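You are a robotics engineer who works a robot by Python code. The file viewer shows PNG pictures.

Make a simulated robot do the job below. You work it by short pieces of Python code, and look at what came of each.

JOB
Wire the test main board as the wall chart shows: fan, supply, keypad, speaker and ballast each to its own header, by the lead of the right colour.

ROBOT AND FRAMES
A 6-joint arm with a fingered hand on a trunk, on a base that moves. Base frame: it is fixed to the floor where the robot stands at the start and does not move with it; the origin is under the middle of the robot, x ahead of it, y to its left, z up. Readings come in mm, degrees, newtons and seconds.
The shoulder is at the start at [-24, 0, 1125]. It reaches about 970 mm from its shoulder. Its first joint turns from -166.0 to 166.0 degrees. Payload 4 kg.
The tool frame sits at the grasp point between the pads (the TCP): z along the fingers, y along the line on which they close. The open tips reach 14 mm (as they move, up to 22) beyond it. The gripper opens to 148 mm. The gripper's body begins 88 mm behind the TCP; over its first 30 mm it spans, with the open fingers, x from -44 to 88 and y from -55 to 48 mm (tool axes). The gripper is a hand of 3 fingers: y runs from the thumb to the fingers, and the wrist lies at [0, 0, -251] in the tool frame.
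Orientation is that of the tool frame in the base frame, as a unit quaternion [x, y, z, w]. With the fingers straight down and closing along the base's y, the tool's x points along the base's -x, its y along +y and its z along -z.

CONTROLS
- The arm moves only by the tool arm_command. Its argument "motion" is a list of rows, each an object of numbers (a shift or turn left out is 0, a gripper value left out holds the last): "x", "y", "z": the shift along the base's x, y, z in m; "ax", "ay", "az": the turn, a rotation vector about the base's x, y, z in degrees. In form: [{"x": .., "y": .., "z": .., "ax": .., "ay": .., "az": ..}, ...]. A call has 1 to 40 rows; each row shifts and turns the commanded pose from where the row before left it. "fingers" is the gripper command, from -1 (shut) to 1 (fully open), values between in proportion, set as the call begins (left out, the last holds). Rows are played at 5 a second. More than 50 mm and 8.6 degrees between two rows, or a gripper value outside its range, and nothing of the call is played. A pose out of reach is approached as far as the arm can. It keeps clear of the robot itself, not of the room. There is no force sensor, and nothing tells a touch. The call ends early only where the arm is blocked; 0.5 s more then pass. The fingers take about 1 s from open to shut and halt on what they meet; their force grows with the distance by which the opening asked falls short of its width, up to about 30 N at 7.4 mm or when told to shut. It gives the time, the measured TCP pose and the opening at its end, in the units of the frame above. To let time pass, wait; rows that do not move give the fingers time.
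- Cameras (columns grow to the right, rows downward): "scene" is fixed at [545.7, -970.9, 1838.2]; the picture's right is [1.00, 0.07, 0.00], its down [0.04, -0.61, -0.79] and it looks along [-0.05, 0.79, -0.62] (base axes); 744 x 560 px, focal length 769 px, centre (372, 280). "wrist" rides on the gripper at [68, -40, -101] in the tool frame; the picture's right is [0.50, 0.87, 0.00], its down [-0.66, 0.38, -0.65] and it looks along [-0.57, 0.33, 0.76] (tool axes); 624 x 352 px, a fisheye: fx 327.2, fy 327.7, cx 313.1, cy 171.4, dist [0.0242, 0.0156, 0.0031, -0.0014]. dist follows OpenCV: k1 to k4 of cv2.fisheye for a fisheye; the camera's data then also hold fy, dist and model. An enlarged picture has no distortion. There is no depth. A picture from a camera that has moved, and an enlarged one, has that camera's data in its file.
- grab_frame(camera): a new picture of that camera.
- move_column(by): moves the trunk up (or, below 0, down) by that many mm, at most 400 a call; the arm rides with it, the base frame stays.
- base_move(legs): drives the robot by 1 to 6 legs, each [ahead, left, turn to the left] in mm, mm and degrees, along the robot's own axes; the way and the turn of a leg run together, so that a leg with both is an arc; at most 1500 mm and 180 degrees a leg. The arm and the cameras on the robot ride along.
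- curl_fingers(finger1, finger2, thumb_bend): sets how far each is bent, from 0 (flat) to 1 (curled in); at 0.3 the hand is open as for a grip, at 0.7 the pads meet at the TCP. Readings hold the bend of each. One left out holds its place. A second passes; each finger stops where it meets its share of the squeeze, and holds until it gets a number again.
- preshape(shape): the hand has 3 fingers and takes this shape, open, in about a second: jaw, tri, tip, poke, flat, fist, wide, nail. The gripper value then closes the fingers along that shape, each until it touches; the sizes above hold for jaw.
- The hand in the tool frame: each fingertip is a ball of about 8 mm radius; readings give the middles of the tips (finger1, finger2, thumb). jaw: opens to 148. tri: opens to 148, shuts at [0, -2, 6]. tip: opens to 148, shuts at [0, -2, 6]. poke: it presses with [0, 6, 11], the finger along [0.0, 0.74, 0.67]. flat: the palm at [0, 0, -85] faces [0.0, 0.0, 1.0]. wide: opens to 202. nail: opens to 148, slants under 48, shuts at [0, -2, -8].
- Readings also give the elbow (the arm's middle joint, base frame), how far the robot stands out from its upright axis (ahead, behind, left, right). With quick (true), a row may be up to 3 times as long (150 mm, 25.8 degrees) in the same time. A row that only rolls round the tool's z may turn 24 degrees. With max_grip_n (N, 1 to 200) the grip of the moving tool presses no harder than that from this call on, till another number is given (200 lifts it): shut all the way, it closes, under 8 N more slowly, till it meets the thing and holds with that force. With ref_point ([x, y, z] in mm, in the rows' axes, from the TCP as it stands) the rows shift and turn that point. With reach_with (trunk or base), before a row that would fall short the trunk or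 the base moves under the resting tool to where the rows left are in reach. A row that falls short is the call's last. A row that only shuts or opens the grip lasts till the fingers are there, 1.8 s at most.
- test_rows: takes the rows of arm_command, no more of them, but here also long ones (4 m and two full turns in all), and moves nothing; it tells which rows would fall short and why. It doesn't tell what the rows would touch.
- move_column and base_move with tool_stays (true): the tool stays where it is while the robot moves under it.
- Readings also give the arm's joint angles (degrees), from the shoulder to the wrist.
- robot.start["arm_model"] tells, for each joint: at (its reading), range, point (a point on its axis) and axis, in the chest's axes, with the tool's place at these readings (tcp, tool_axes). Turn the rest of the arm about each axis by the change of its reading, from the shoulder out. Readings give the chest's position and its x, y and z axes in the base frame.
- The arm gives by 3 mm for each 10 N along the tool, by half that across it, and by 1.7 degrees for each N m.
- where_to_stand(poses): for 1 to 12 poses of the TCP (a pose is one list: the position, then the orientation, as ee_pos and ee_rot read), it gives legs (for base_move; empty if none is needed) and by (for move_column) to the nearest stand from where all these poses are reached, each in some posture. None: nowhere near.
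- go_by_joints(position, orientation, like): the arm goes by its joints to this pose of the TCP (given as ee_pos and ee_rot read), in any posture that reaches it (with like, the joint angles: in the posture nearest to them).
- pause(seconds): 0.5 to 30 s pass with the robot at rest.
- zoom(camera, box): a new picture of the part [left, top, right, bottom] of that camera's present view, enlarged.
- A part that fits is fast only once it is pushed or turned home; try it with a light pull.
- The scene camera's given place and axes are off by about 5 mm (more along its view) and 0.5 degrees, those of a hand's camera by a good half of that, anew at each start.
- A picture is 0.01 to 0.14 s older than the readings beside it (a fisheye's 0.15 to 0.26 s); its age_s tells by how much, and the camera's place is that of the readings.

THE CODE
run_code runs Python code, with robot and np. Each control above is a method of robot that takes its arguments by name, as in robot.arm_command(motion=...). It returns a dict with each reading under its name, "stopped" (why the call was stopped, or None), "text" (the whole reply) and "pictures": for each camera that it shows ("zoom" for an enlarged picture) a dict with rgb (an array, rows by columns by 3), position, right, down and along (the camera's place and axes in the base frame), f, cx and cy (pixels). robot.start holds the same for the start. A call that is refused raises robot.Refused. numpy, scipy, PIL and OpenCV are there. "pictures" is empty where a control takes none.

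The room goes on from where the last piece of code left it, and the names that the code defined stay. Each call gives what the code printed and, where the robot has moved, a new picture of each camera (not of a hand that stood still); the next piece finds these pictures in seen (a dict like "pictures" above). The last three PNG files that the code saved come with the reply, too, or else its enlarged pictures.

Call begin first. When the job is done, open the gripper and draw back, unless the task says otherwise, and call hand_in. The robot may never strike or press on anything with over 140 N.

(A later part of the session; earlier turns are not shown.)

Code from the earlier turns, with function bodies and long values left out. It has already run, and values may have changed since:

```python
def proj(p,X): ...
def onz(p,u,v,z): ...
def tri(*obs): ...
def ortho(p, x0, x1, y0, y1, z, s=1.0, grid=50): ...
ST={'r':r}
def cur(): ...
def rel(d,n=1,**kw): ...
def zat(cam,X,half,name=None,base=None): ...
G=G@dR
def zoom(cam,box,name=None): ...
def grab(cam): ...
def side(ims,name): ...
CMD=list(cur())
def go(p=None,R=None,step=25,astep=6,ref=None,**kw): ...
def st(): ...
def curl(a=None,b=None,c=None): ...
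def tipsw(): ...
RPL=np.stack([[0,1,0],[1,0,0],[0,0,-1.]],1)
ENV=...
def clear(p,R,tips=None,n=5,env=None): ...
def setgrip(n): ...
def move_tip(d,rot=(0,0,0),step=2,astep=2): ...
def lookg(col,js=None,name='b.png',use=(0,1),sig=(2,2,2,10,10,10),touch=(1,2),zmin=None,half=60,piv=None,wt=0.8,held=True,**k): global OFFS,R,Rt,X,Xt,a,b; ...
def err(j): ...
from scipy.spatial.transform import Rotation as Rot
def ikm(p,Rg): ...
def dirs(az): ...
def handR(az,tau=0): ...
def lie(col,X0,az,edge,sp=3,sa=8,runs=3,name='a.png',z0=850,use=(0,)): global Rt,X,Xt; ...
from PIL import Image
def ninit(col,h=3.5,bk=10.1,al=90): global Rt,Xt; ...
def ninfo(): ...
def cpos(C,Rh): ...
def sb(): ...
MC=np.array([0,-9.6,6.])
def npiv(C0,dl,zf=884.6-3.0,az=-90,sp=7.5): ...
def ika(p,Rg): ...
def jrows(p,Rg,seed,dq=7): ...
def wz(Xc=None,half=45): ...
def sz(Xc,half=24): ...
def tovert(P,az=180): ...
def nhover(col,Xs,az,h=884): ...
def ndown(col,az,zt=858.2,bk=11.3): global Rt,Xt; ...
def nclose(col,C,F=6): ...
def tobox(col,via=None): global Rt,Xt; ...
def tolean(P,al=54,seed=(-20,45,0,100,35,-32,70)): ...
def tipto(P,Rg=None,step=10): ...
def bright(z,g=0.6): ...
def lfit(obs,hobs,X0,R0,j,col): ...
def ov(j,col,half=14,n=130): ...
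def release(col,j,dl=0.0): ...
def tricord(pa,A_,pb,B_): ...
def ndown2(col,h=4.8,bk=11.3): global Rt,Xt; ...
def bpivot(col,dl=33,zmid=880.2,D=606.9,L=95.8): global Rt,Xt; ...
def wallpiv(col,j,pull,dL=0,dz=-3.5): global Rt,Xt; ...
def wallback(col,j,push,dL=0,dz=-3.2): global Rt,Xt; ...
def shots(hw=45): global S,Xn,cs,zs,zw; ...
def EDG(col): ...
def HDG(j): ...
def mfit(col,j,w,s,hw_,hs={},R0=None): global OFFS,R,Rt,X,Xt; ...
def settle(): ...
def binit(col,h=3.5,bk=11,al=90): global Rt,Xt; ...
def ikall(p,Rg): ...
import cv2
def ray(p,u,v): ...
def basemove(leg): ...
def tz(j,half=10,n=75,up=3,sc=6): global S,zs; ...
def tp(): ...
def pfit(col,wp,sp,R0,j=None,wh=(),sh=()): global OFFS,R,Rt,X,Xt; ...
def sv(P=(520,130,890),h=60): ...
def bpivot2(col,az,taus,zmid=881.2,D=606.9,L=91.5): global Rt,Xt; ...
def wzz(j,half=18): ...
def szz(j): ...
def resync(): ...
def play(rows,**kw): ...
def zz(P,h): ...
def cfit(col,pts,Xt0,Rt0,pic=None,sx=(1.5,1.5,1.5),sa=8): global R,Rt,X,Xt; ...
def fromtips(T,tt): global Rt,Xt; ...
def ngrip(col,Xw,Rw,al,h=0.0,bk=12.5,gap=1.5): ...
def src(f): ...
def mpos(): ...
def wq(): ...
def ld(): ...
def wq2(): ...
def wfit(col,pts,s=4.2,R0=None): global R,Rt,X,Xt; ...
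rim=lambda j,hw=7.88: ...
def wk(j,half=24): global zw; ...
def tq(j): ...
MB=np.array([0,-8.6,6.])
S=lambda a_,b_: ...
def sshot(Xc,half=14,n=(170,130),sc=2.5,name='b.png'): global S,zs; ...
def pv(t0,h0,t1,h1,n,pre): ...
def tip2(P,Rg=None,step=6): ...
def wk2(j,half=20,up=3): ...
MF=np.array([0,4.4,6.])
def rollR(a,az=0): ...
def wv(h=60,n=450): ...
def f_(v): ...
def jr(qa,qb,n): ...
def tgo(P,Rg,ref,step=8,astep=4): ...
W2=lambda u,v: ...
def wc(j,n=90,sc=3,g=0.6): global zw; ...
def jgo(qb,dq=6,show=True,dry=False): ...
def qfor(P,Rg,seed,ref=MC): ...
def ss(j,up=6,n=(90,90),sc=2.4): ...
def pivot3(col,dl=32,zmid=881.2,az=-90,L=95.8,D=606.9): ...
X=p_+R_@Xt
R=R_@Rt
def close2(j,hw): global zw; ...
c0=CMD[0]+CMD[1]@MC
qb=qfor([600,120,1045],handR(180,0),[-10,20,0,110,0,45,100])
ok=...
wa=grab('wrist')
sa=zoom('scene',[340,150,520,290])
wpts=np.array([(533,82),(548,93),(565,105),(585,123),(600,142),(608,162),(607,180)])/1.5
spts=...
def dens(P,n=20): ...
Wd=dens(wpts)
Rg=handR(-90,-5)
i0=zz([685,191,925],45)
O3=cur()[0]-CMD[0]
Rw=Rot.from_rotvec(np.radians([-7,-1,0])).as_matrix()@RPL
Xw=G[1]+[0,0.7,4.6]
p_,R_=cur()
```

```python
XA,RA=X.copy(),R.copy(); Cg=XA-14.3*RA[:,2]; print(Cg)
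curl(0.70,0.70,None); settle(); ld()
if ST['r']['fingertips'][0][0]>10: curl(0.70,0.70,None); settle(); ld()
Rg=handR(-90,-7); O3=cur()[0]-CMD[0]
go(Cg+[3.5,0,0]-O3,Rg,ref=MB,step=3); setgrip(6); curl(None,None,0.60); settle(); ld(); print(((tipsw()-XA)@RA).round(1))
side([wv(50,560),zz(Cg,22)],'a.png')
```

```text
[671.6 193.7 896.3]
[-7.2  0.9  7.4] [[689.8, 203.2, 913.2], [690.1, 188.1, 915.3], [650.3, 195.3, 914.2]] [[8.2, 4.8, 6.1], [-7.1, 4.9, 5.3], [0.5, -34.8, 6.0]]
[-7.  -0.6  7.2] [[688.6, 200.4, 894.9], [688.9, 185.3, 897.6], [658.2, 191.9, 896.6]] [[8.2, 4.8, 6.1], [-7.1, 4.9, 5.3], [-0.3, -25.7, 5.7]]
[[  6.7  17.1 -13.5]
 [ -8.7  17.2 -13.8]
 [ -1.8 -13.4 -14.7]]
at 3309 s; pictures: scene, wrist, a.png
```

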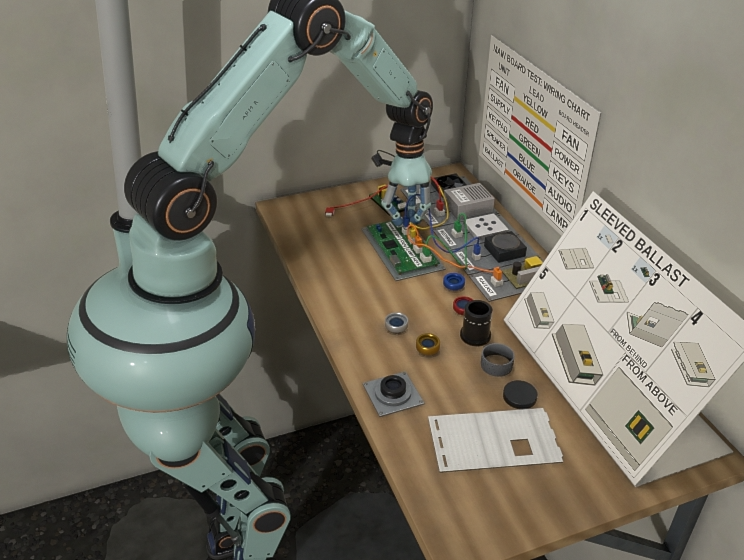

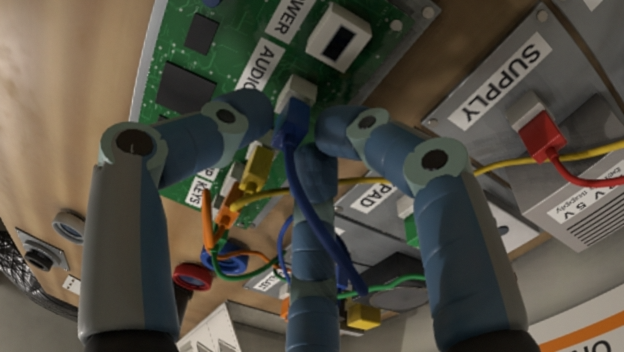

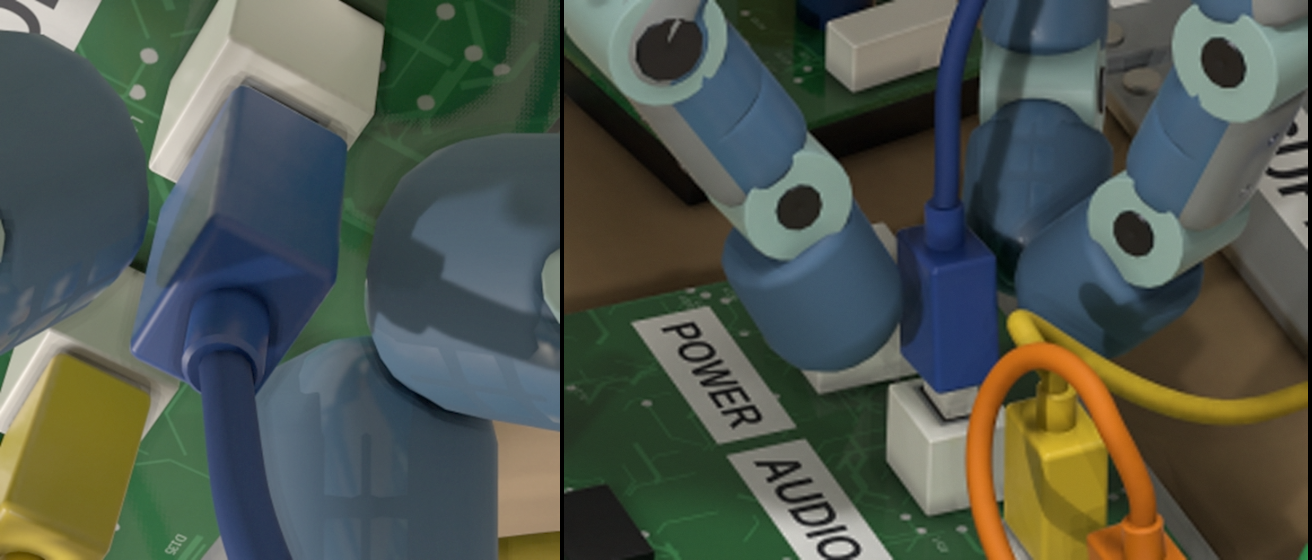

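```python
rel([-4.3,1.1,0],2); curl(None,None,0.75); settle(); ld()
rel([-1.3,0,0]); setgrip(22); curl(None,None,0.75); settle(); ld()
p_,R_=cur(); Xt=(XA-p_)@R_; Rt=R_.T@RA
lookg('blue',sig=(1,1,1,4,4,3),runs=3); e=err(1); print(e)
```

```text
[-6.6  1.3  7.7] [[683.5, 202.0, 895.0], [684.6, 188.3, 897.6], [661.9, 195.6, 894.7]] [[6.9, 3.6, 6.7], [-7.0, 4.6, 5.8], [0.7, -18.0, 8.0]]
[-6.7  1.8  7.6] [[684.3, 203.2, 895.1], [684.1, 187.1, 895.9], [663.7, 195.7, 894.4]] [[7.5, 5.8, 6.3], [-8.5, 5.5, 7.6], [0.3, -14.9, 8.2]]
gfit [(172.1, 0.0, 0.0), (168.9, 0.3, 0.8), (162.1, 0.5, 1.9)] (284.6, 265.5, array([33.7, 60.6]))
plug [671.3 192.1 883.1] nose [-0.046, -0.147, -0.988] wid [0.017, 0.989, -0.148] offs [ 0.8 -0.1  0.3]
alpha 2.1 nx -1.2 tips in plug [[9.0, 11.9, -14.0], [-7.0, 12.0, -12.3], [1.3, -8.6, -11.2]]
(array([-1.1, -0.3, -2.1]), array([-8.5,  2.6, -1.2]))
at 3314 s; pictures: scene, wrist, b.png
```

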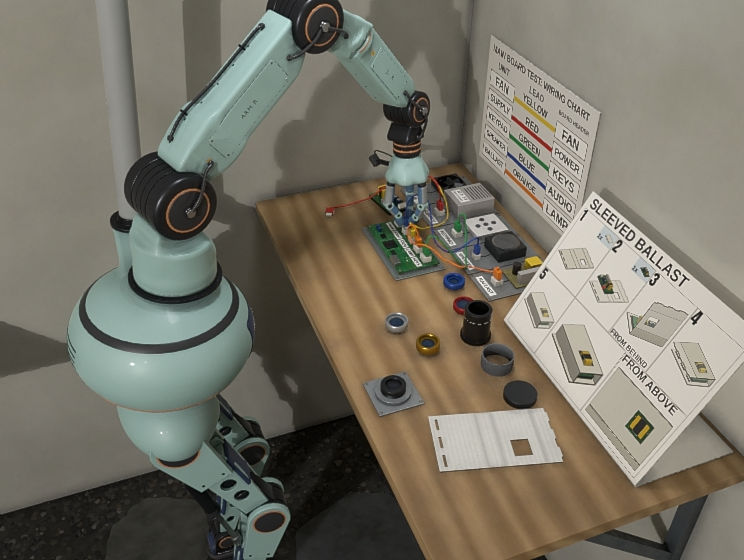

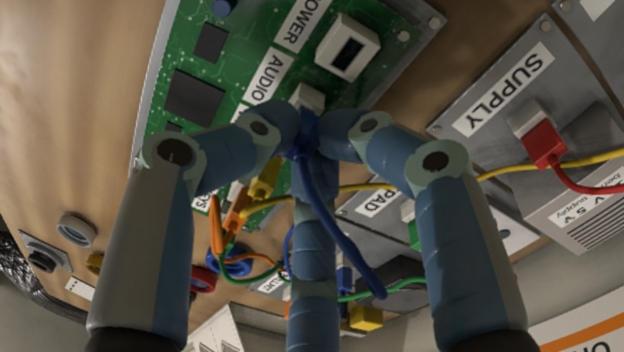

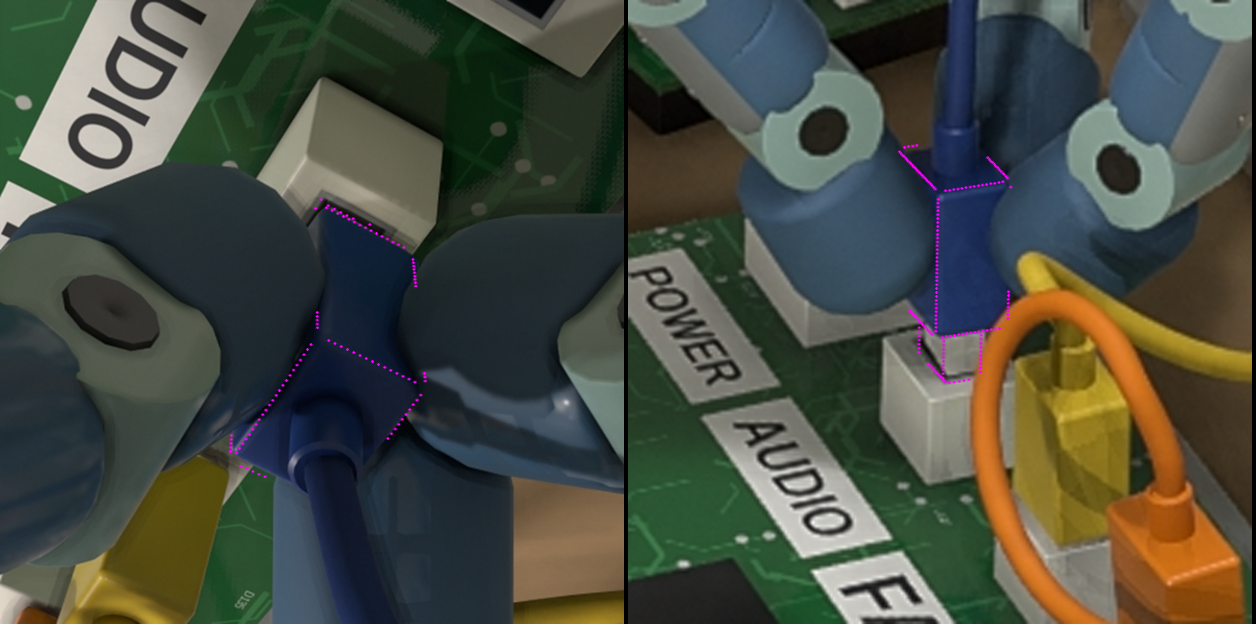

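```python
j=1; ims=[]
move_tip([0.5,0.2,-1.3],rot=(8.3,-2.0,0.8),astep=2); settle(); ld(); ims.append(ss(j))
for d_ in ([0,0,-2.2],[0,0,-2.2]):
    move_tip(d_); settle(); ld(); ims.append(ss(j))
side(ims,'a.png')
```

```text
[-6.8  0.7  9.2] [[683.6, 199.0, 898.0], [684.0, 183.5, 895.8], [663.4, 191.9, 894.7]] [[7.1, 5.5, 5.7], [-8.5, 5.5, 7.6], [0.3, -14.9, 8.2]]
[-6.4  0.3  8.2] [[685.1, 200.4, 893.6], [686.0, 184.5, 894.3], [664.4, 191.3, 892.9]] [[8.8, 6.7, 7.0], [-7.1, 7.3, 6.0], [0.1, -14.2, 6.9]]
[-7.9  1.5 11.5] [[682.8, 200.3, 895.7], [682.3, 185.9, 893.9], [662.5, 192.6, 893.7]] [[7.6, 5.8, 5.9], [-6.8, 5.0, 7.4], [0.3, -14.7, 7.1]]
at 3319 s; pictures: scene, wrist, c.png, a.png
```

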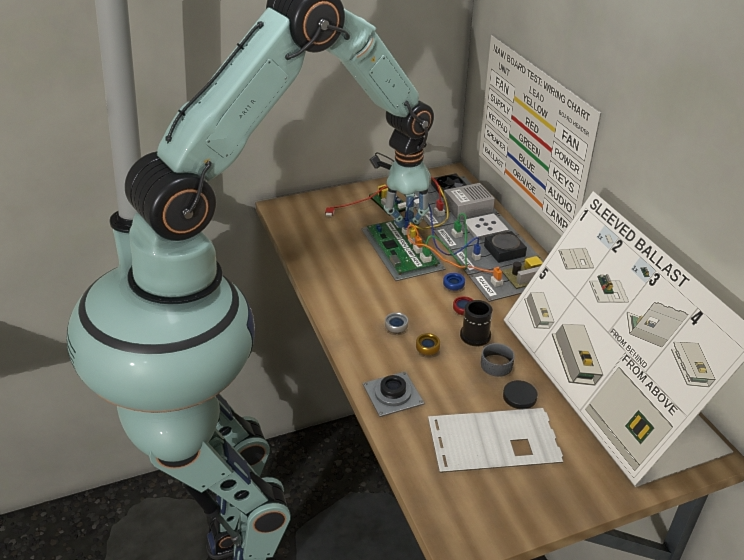

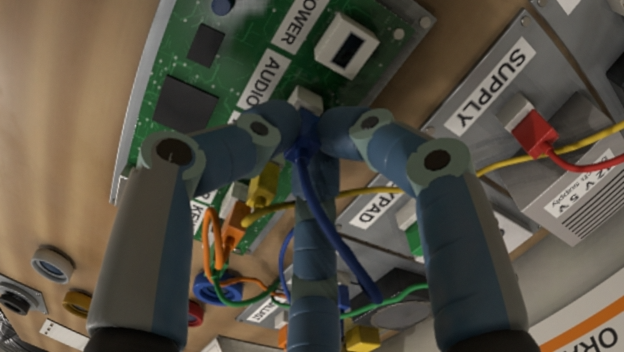

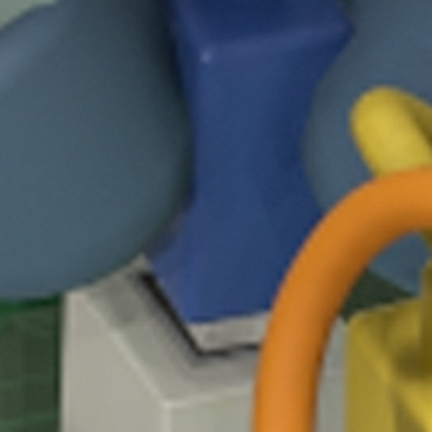

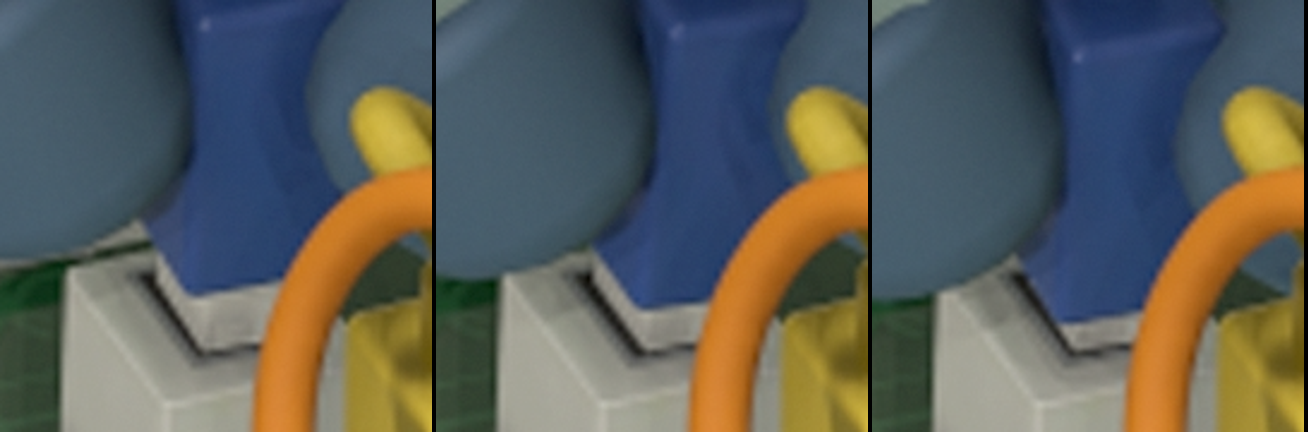

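```python
ims=[]
for d_ in ([0.5,0,-2.0],[0,0,-1.8],[-0.6,0,-1.5]):
    move_tip(d_); settle(); ld(); ims.append(ss(j))
side(ims,'a.png'); Image.fromarray(tq(1)).save('b.png')
```

```text
[-7.1  1.2 10. ] [[684.0, 200.0, 892.2], [683.5, 184.2, 891.3], [663.7, 192.3, 890.3]] [[7.6, 5.8, 5.9], [-8.2, 5.0, 6.5], [0.3, -14.7, 7.1]]
[-8.3  0.3 10.8] [[682.8, 199.2, 891.2], [681.5, 184.4, 890.5], [662.5, 191.4, 889.3]] [[7.6, 5.8, 5.9], [-7.1, 4.2, 6.3], [0.3, -14.7, 7.1]]
[-8.   0.6 10.8] [[683.1, 199.9, 887.6], [683.3, 183.4, 889.8], [664.2, 191.9, 888.0]] [[8.1, 6.3, 8.1], [-8.4, 6.2, 5.5], [0.5, -12.8, 6.9]]
at 3322 s; pictures: scene, wrist, c.png, a.png, b.png
```

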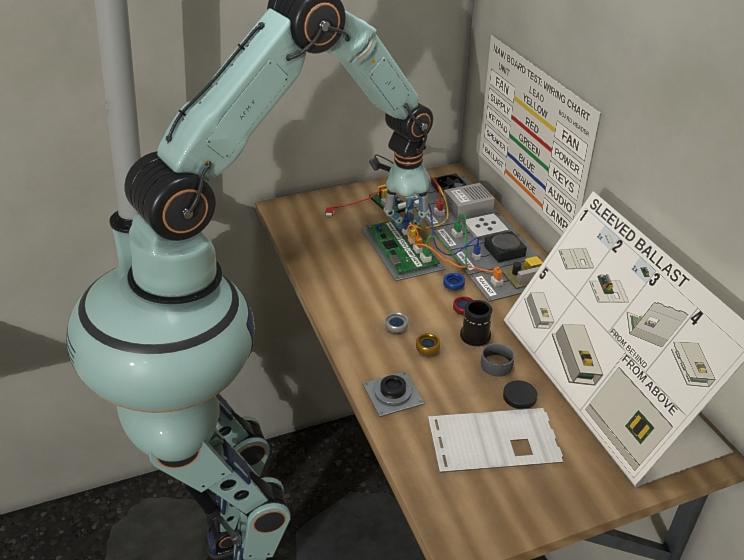

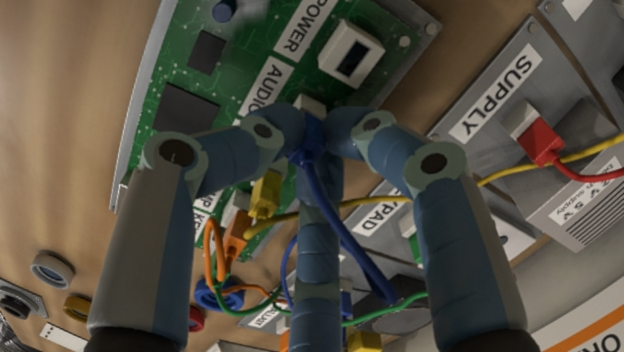

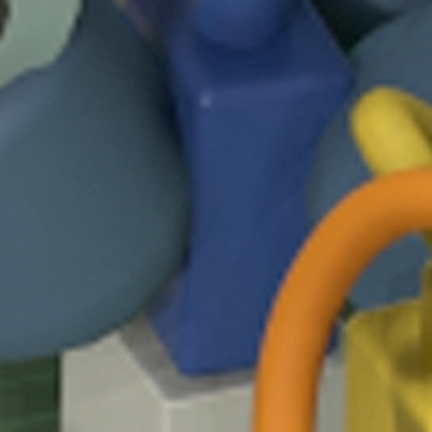

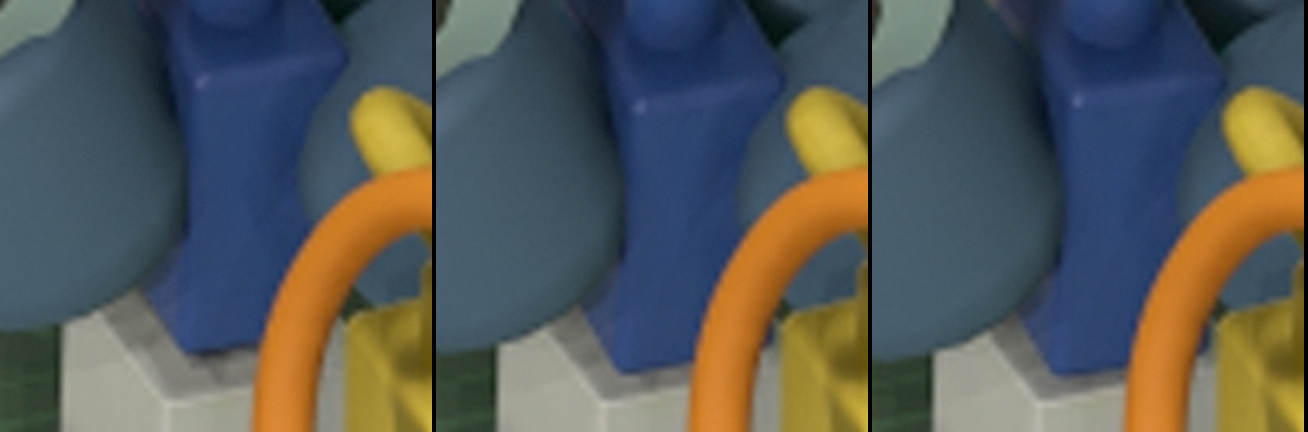

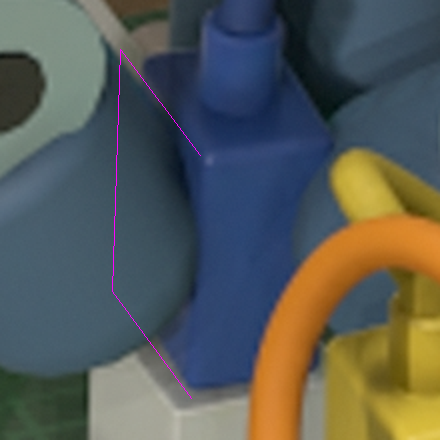

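```python
move_tip([0,0,-1.5]); settle(); ld(); ims=[tq(1)]
rel([0,0,3.5]); setgrip(6); curl(0.68,0.68,0.605); settle(); ld(); ims.append(tq(1))
rel([2,0,24],5); setgrip(10); curl(0.57,0.57,0.56); settle(); ld(); ims.append(tq(1))
rel([0,3,60],8); rel([-20,0,50],4); settle(); side(ims,'a.png'); side([tq(k) for k in (1,2,3)],'b.png')
```

```text
[-8.3  2.9 11.7] [[675.0, 206.5, 889.2], [681.9, 187.0, 888.0], [662.0, 194.3, 887.2]] [[12.5, -1.3, 5.7], [-7.2, 5.1, 6.7], [0.6, -14.6, 7.1]]
[-7.1  1.7  7. ] [[676.5, 206.2, 886.6], [683.8, 180.4, 885.5], [649.8, 192.4, 886.8]] [[13.4, -1.0, 7.1], [-12.6, 5.7, 7.9], [0.2, -28.0, 5.8]]
[-7.4  0.1  7.8] [[696.0, 221.3, 913.0], [697.5, 162.5, 912.6], [646.0, 190.6, 911.6]] [[29.7, 17.1, 6.5], [-29.1, 17.4, 5.7], [0.1, -33.5, 5.6]]
at 3334 s; pictures: scene, wrist, a.png, b.png
```

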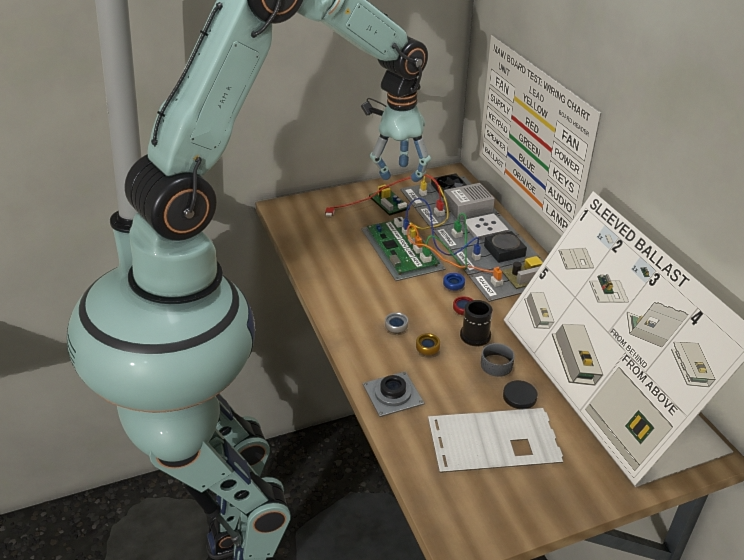

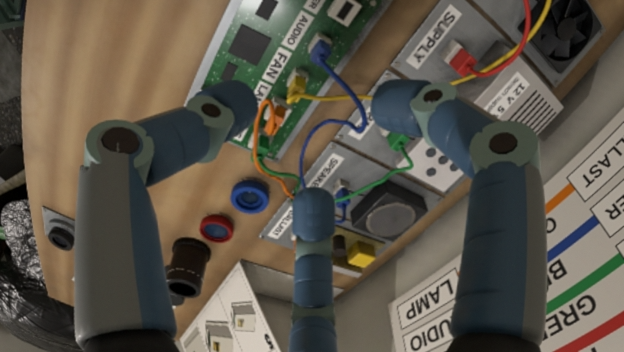

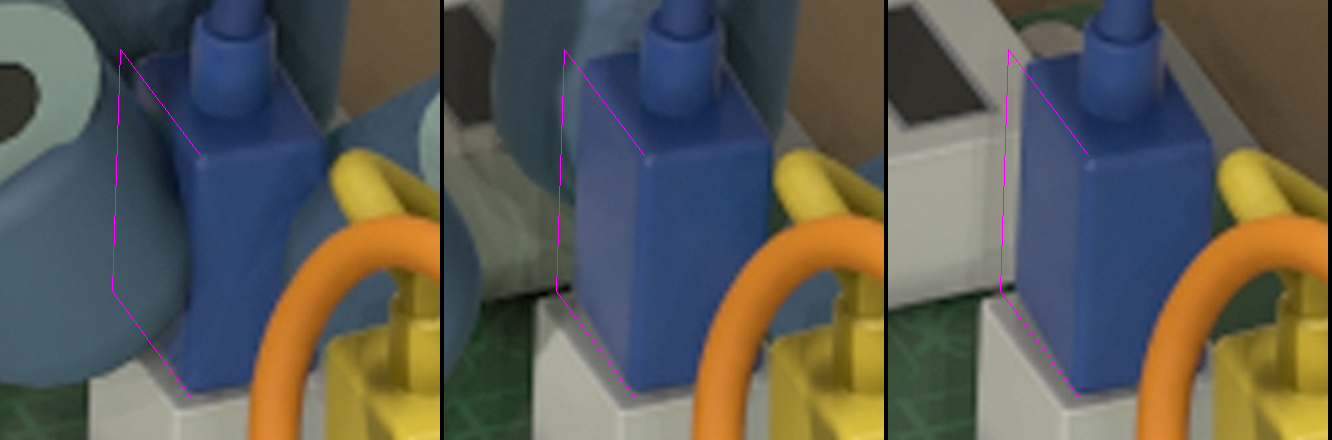

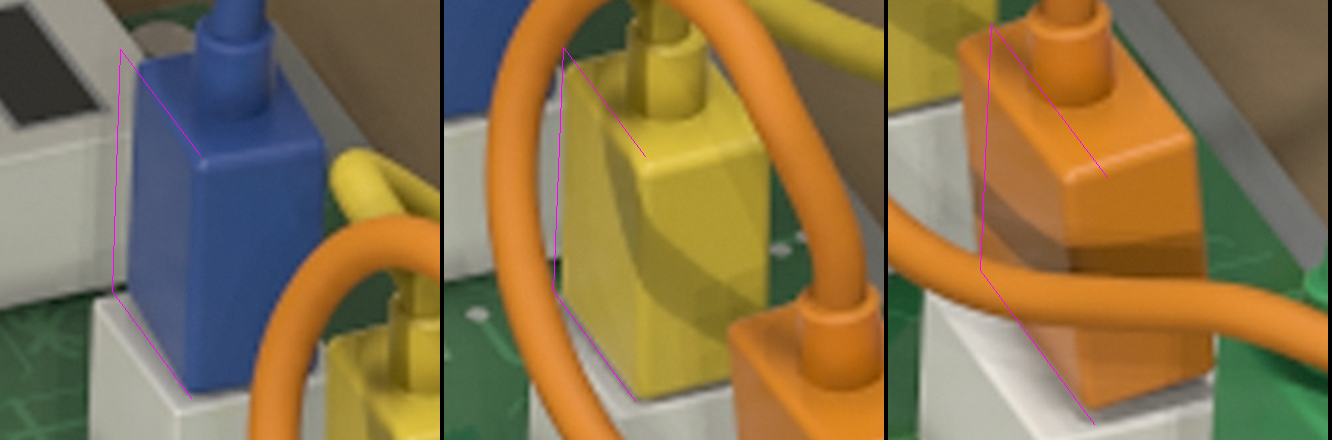

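```python
ENV['p1']=(667.5,677.5,184,198.2,898); ENV['p8']=(777.7,787.7,53.9,68.1,888)
setgrip(10); curl(0.66,0.66,0.53); curl(0.70,0.70,0.53)
for az_ in (245,):
    for tau in (0,6,10):
        Rg=handR(az_,tau); print(az_,tau,clear(np.array([547,351,860])-Rg@[0,-13,6],Rg,n=2,env={'wallL':ENV['wallL']}),ikm(np.array([547,351,866.]),Rg))
zz_=zat('scene',[548,350,855],20); Image.fromarray(ortho(zz_,510,590,310,400,855,10)).save('a.png')
go([570,290,1000],handR(250,8),ref=MB,step=15); go([545,325,930],handR(245,9),ref=MB,step=12); settle(); st()
```

```text
245 0 [('cam', 'wallL', 1.0), ('wr', 'wallL', 43.5)] [[-40.0, 39.0, 0.0, 108.0, -7.0, 29.0, 70.0]]
245 6 [('cam', 'wallL', 12.4), ('wr', 'wallL', 67.8)] [[-38.0, 37.0, 0.0, 113.0, -2.0, 21.0, 64.0]]
245 10 [('cam', 'wallL', 20.3), ('f1.2', 'wallL', 78.6)] [[-37.0, 36.0, 0.0, 116.0, 5.0, 15.0, 56.0]]
t 3341.6 p [544.2 322.2 943.1] -cmd [-8.1  1.7  7.2] [-0.2  0.3  0.3] q [-34.7, 24.2, 0.0, 118.8, 3.5, 25.0, 55.4] tips [[8.4, 5.1, 5.8], [-6.8, 3.3, 6.4], [0.0, -39.1, 5.8]] [0.69, 0.69, 0.54]
at 3342 s; pictures: scene, wrist, a.png
```

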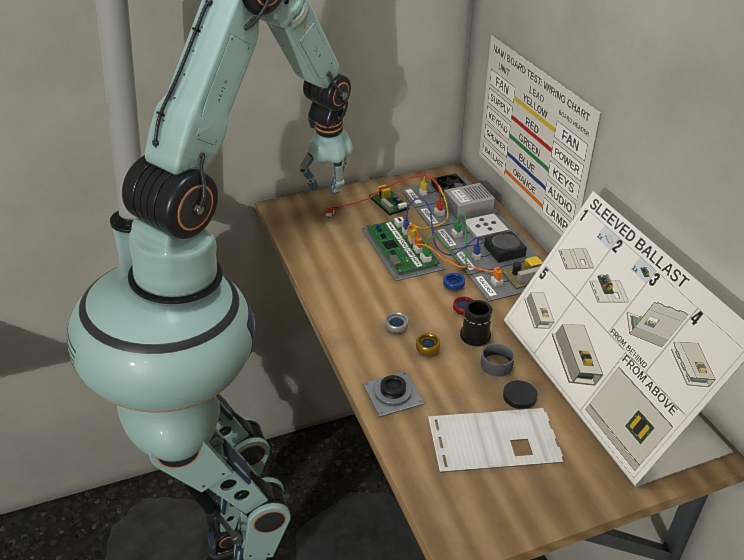

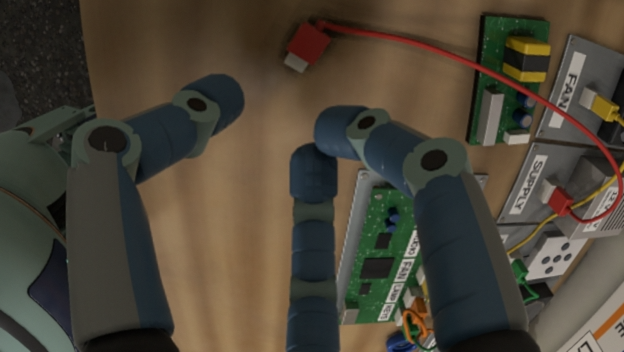

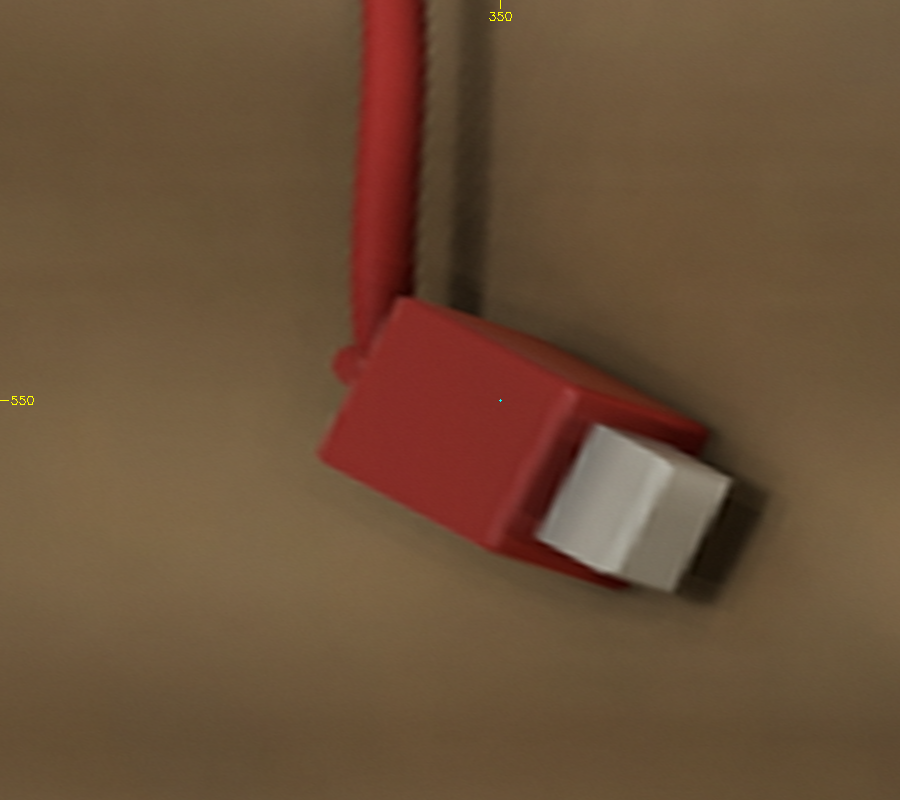

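```python
O3=cur()[0]-CMD[0]; Rg=handR(243,7)
go(np.array([545,345,888])-O3,Rg,ref=[0,-17,6],step=8); settle(); st()
X0,az=lie('red',[541,340],243,False)
```

```text
t 3344.0 p [560.4 336.  893.9] -cmd [-7.5  1.1  7.1] [0.2 0.3 0.6] q [-35.3, 32.7, 0.0, 113.7, 0.9, 23.0, 60.3] tips [[8.4, 5.1, 5.8], [-6.8, 3.3, 6.4], [0.0, -39.1, 5.8]] [0.69, 0.69, 0.54]
gfit [(246.7, 0.0, 0.0), (242.6, 0.3, 1.2), (237.1, 1.0, 2.8)] (438.2, 439.6, array([115.2]))
plug [539.4 339.3 854.4] nose [-0.471, -0.882, 0.015] wid [-0.882, 0.47, -0.019] offs [0. 0. 0.]
alpha 168.7 nx -82.0 tips in plug [[-25.7, -35.1, -14.9], [-24.3, -32.5, 0.1], [18.3, -35.1, -5.4]]
az -118.1 X [539.4 339.5 855.2] in tool [-10.2 -20.2  38.5] tool-cmd [-7.8  0.3  7.7]
at 3344 s; pictures: scene, wrist, a.png
```

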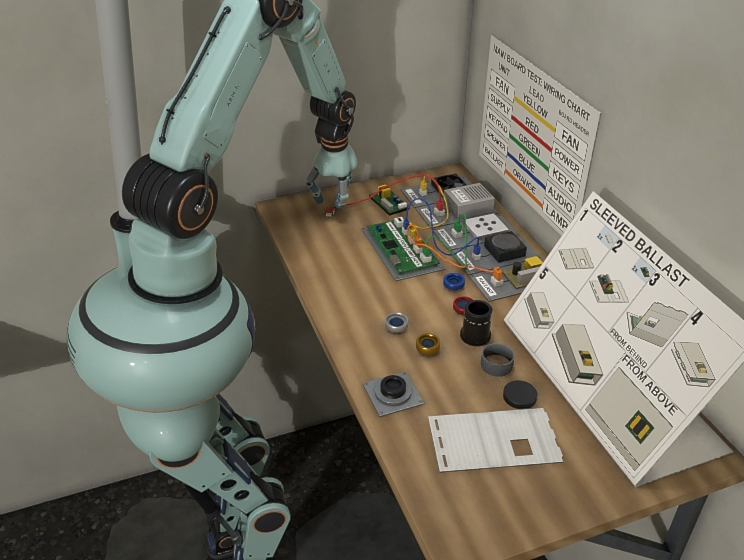

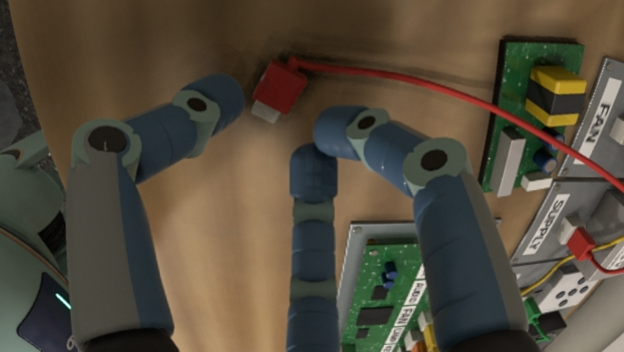

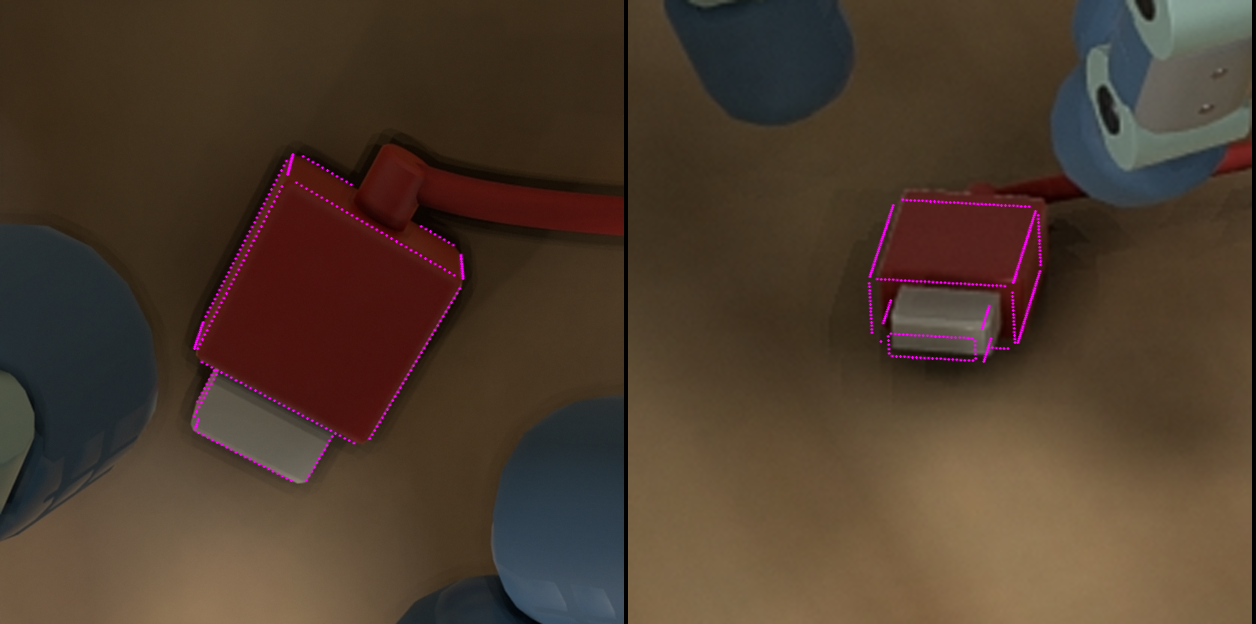

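```python
col='red'; O3=np.array([-7.7,0.7,7.4]); Rg=handR(242,6); a_,l_=dirs(242)
Cw=np.array([539.6,339.7,855.0])-10.6*a_+[0,0,5.0]; m=np.array([0,4.3-8.5-9.6-1.5,6]); print(Cw,clear(Cw-Rg@m,Rg,n=4))
setgrip(8); go(Cw+[0,0,13]-O3,Rg,ref=m,step=6); curl(None,None,0.565); settle(); O3=cur()[0]-CMD[0]; print(O3)
O3=np.array([-7.6,0.9,7.4])*0.5+0.5*O3
go(Cw-O3,Rg,ref=m,step=4); settle(); ld(); side([wv(),zz(Cw,20)],'a.png')
```

```text
[544.6 349.1 860. ] [('f2.0', 'table', 0.4), ('f3.0', 'table', 1.7), ('f1.0', 'table', 2.6), ('f2.1', 'table', 9.2)]
[-7.1  0.5  7.4]
[-7.6  0.7  7.5] [[566.2, 346.9, 861.2], [557.7, 334.4, 859.0], [527.9, 357.8, 860.4]] [[8.4, 5.1, 5.8], [-6.8, 3.3, 6.4], [0.3, -33.9, 5.9]]
at 3348 s; pictures: scene, wrist, a.png
```

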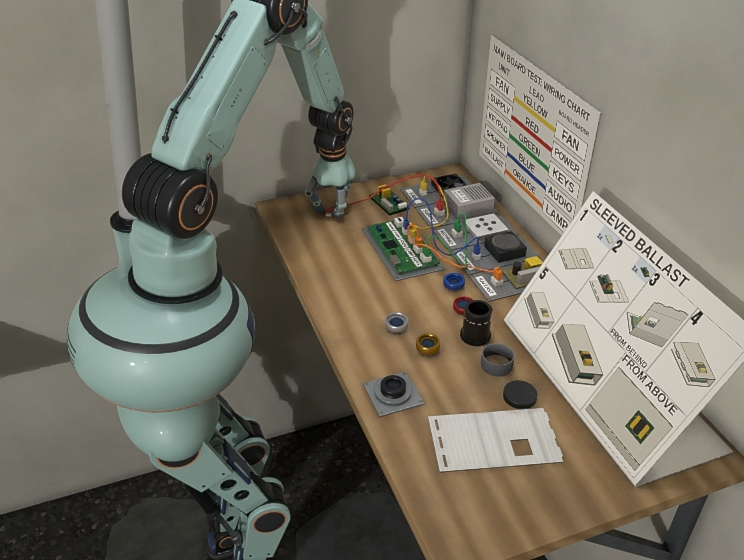

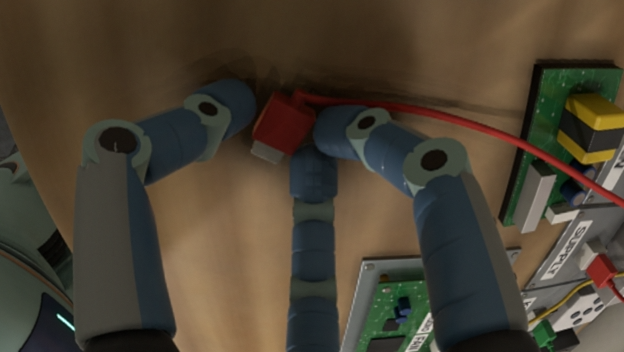

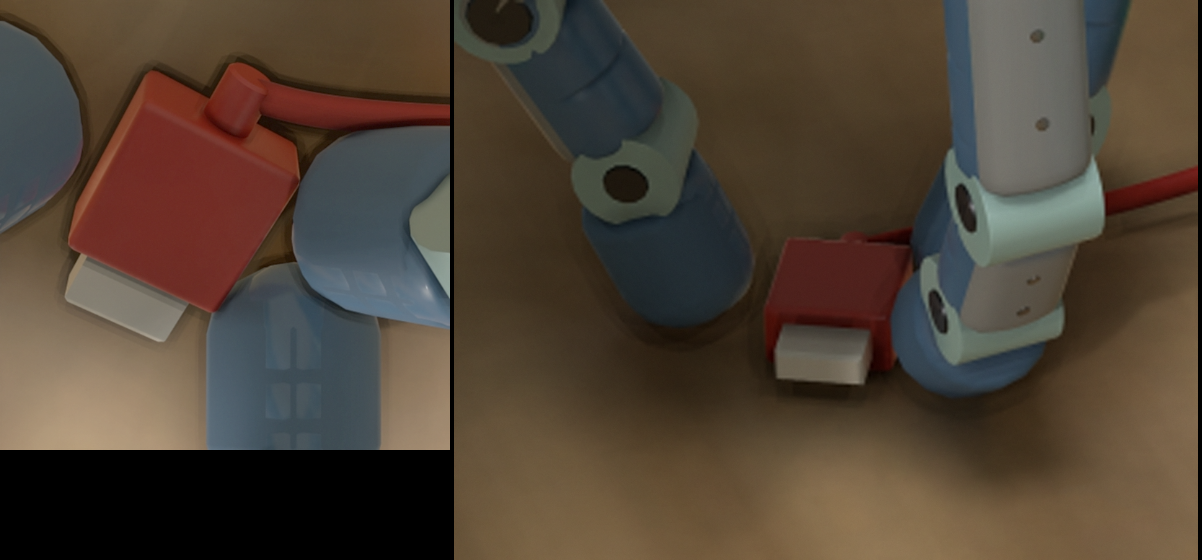

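```python
setgrip(6); rel(-CMD[1][:,1]*1.0+[0,0,-0.8]); curl(0.70,0.70,0.75); settle(); ld(); i0=wv()
rel([0,0,4],2); rel([0,0,8],2); settle(); ld(); i1=wv()
setgrip(9); curl(None,None,0.75); settle(); ld(); side([i0,i1,wv()],'a.png')
```

```text
[-7.8  1.1  9.4] [[562.9, 347.3, 862.1], [556.7, 333.8, 859.8], [530.5, 356.9, 859.6]] [[7.0, 3.4, 5.8], [-8.0, 4.2, 6.6], [0.2, -29.8, 7.9]]
[-7.1  1.1  7.6] [[565.6, 346.6, 871.6], [558.6, 334.0, 869.9], [533.3, 355.5, 868.7]] [[7.2, 5.4, 6.5], [-7.3, 5.0, 6.8], [-0.1, -27.3, 8.9]]
[-7.1  1.1  7.5] [[566.7, 347.6, 872.0], [559.2, 334.2, 870.8], [536.0, 354.0, 868.2]] [[8.6, 5.9, 6.2], [-6.8, 5.5, 5.8], [-0.3, -24.2, 9.2]]
at 3355 s; pictures: scene, wrist, a.png
```

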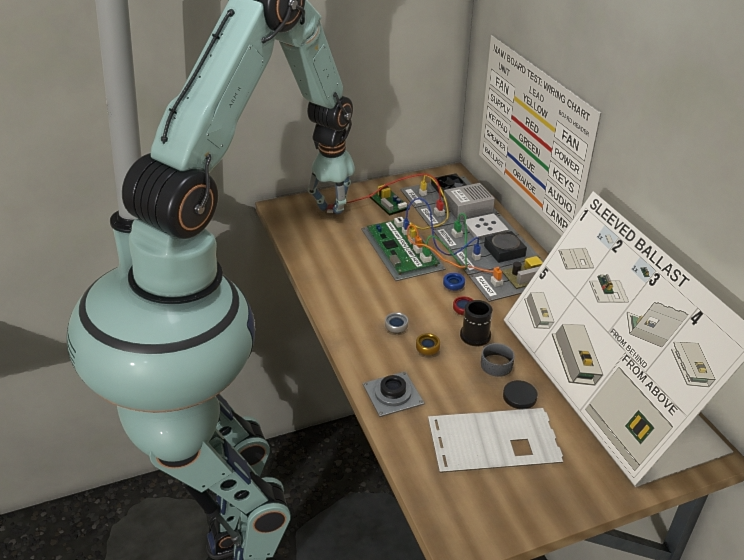

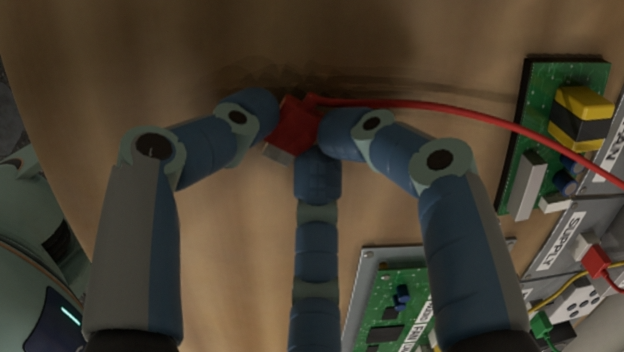

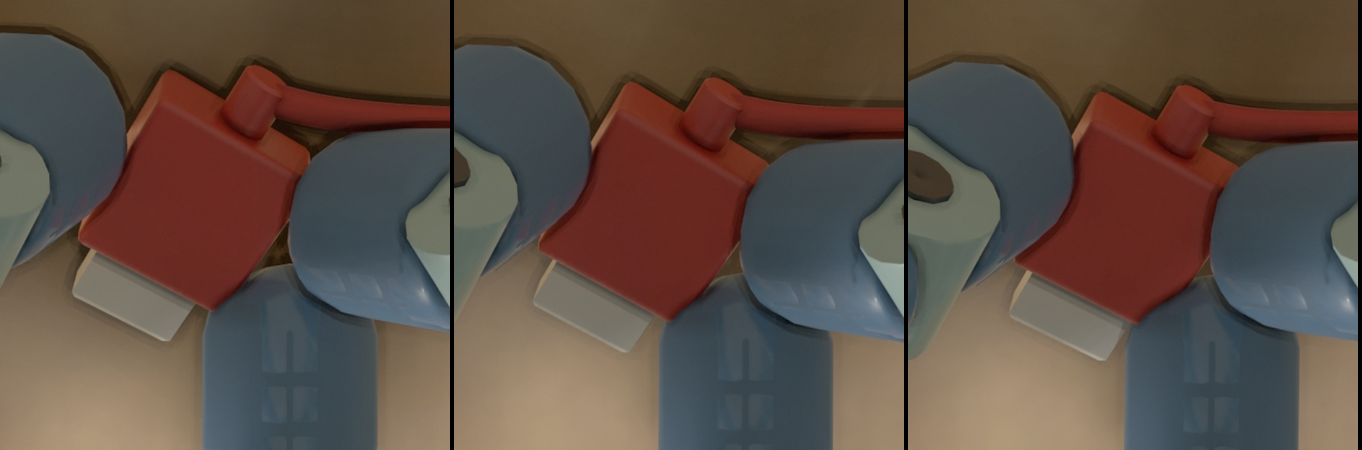

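```python
O3=cur()[0]-CMD[0]; mw=np.array([0,-10,6.]); c0=CMD[0]+CMD[1]@mw; print(c0+O3)
go(c0+[4,-28,0],handR(244,0),ref=mw,step=5,astep=2); settle(); ld()
ninit('red',h=6.5,bk=10.6,al=96); Xt=Xt+np.array([0,1.5,0.5]); lookg('red',sig=(1.2,1.5,2,4,4,4),runs=2); ninfo()
```

```text
[548.7 347.4 871.3]
[-6.4 -1.5  7.4] [[571.4, 317.7, 870.9], [564.3, 304.0, 871.4], [540.4, 322.7, 868.1]] [[8.6, 5.9, 6.2], [-6.8, 5.5, 5.8], [-0.3, -24.2, 9.2]]
gfit [(291.2, 0.0, 0.0), (288.7, 0.1, 0.8)] (595.1, 560.2, array([57.4, 66.1]))
plug [548.4 308.5 865.9] nose [-0.439, -0.888, 0.141] wid [-0.899, 0.435, -0.056] offs [0.3 0.4 0.7]
alpha 175.2 nx -82.1 tips in plug [[-16.6, -6.3, -18.4], [-16.3, -4.6, -3.1], [13.6, -3.9, -9.7]]
tips in plug (nominal) [[-15.4, -6.5, -17.4], [-15.4, -4.4, -2.3], [13.5, -6.6, -9.6]] alpha 97.9 x in tool [ 0.  -1.   0.1]
at 3357 s; pictures: scene, wrist, b.png
```

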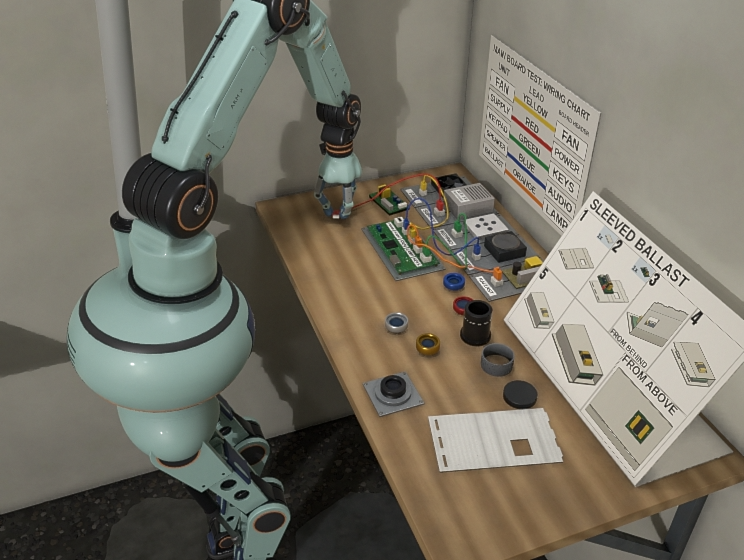

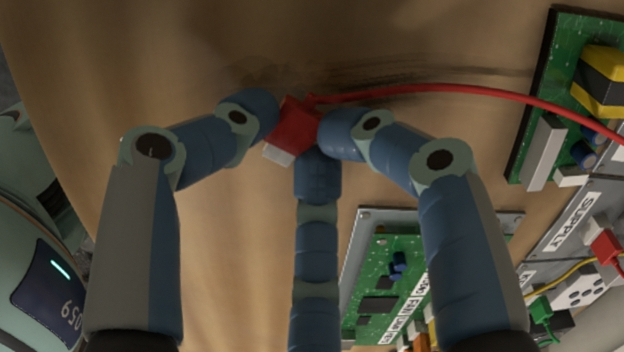

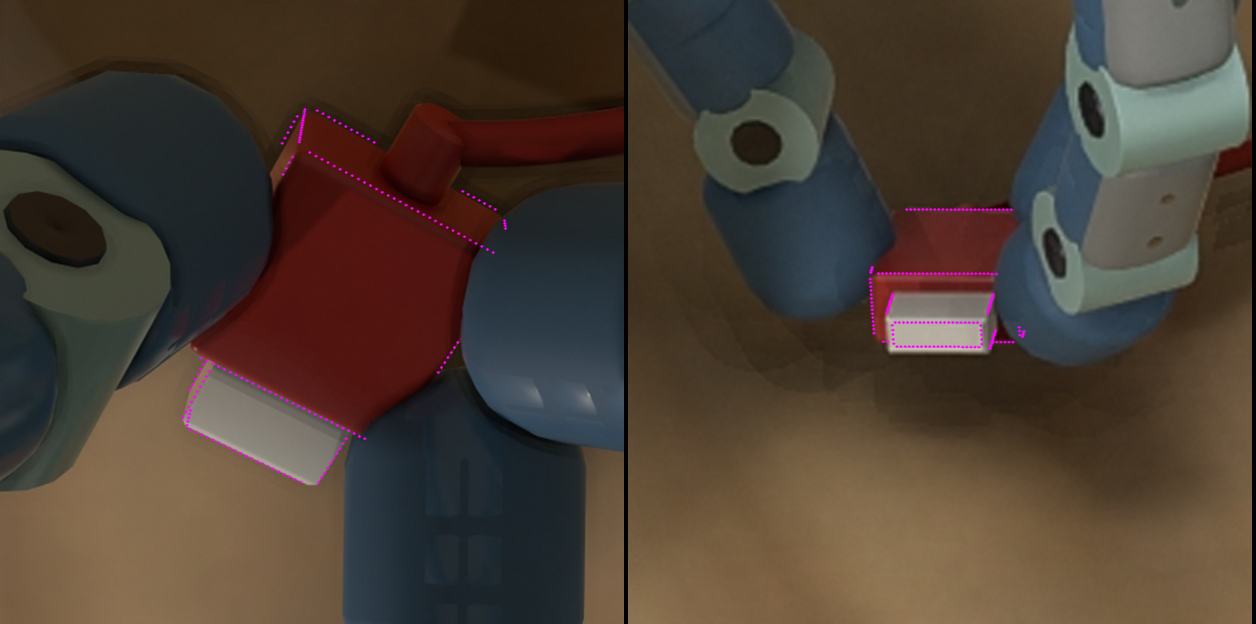

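```python
c0=CMD[0]+CMD[1]@MF
go(c0+[0,0,-9],rollR(3.5,244),ref=MF,step=3,astep=2); setgrip(6); settle(); ld()
dz=tipsw()[:2,2].mean()-858.6; rel([0,0,-dz],2); settle(); ld()
rel([0,0,5],2); rel([0,0,10],2); settle(); ld()
lookg('red',sig=(1.2,1.5,2,4,4,4),runs=2); ninfo()
```

```text
[-8.1  0.   9. ] [[570.5, 318.2, 862.9], [564.1, 304.9, 862.2], [538.5, 324.3, 862.5]] [[8.1, 7.1, 6.6], [-6.6, 7.2, 7.3], [-0.3, -24.2, 9.2]]
[-6.8 -0.7 10. ] [[571.5, 316.9, 860.6], [565.8, 303.2, 860.8], [539.7, 323.5, 859.6]] [[7.4, 7.2, 6.0], [-7.4, 7.9, 5.8], [-0.3, -24.2, 9.2]]
[-8.   0.9  7.3] [[570.0, 318.7, 871.4], [564.6, 304.7, 873.1], [538.6, 325.1, 871.9]] [[7.5, 6.9, 7.5], [-7.4, 7.9, 5.8], [-0.3, -24.2, 9.2]]
gfit [(296.8, 0.0, 0.0), (295.4, 0.4, 0.6)] (635.5, 618.2, array([47.7, 64.2]))
plug [546.8 309.4 868.8] nose [-0.409, -0.909, 0.083] wid [-0.912, 0.41, -0.01] offs [0.6 0.  0.3]
alpha -166.6 nx -85.2 tips in plug [[-16.8, -4.3, -17.3], [-17.6, -4.7, -2.3], [14.5, -4.5, -10.3]]
tips in plug (nominal) [[-14.7, -6.0, -17.3], [-14.4, -4.8, -2.2], [14.3, -7.2, -10.4]] alpha 94.7 x in tool [-0.  -1.   0.1]
at 3362 s; pictures: scene, wrist, b.png
```

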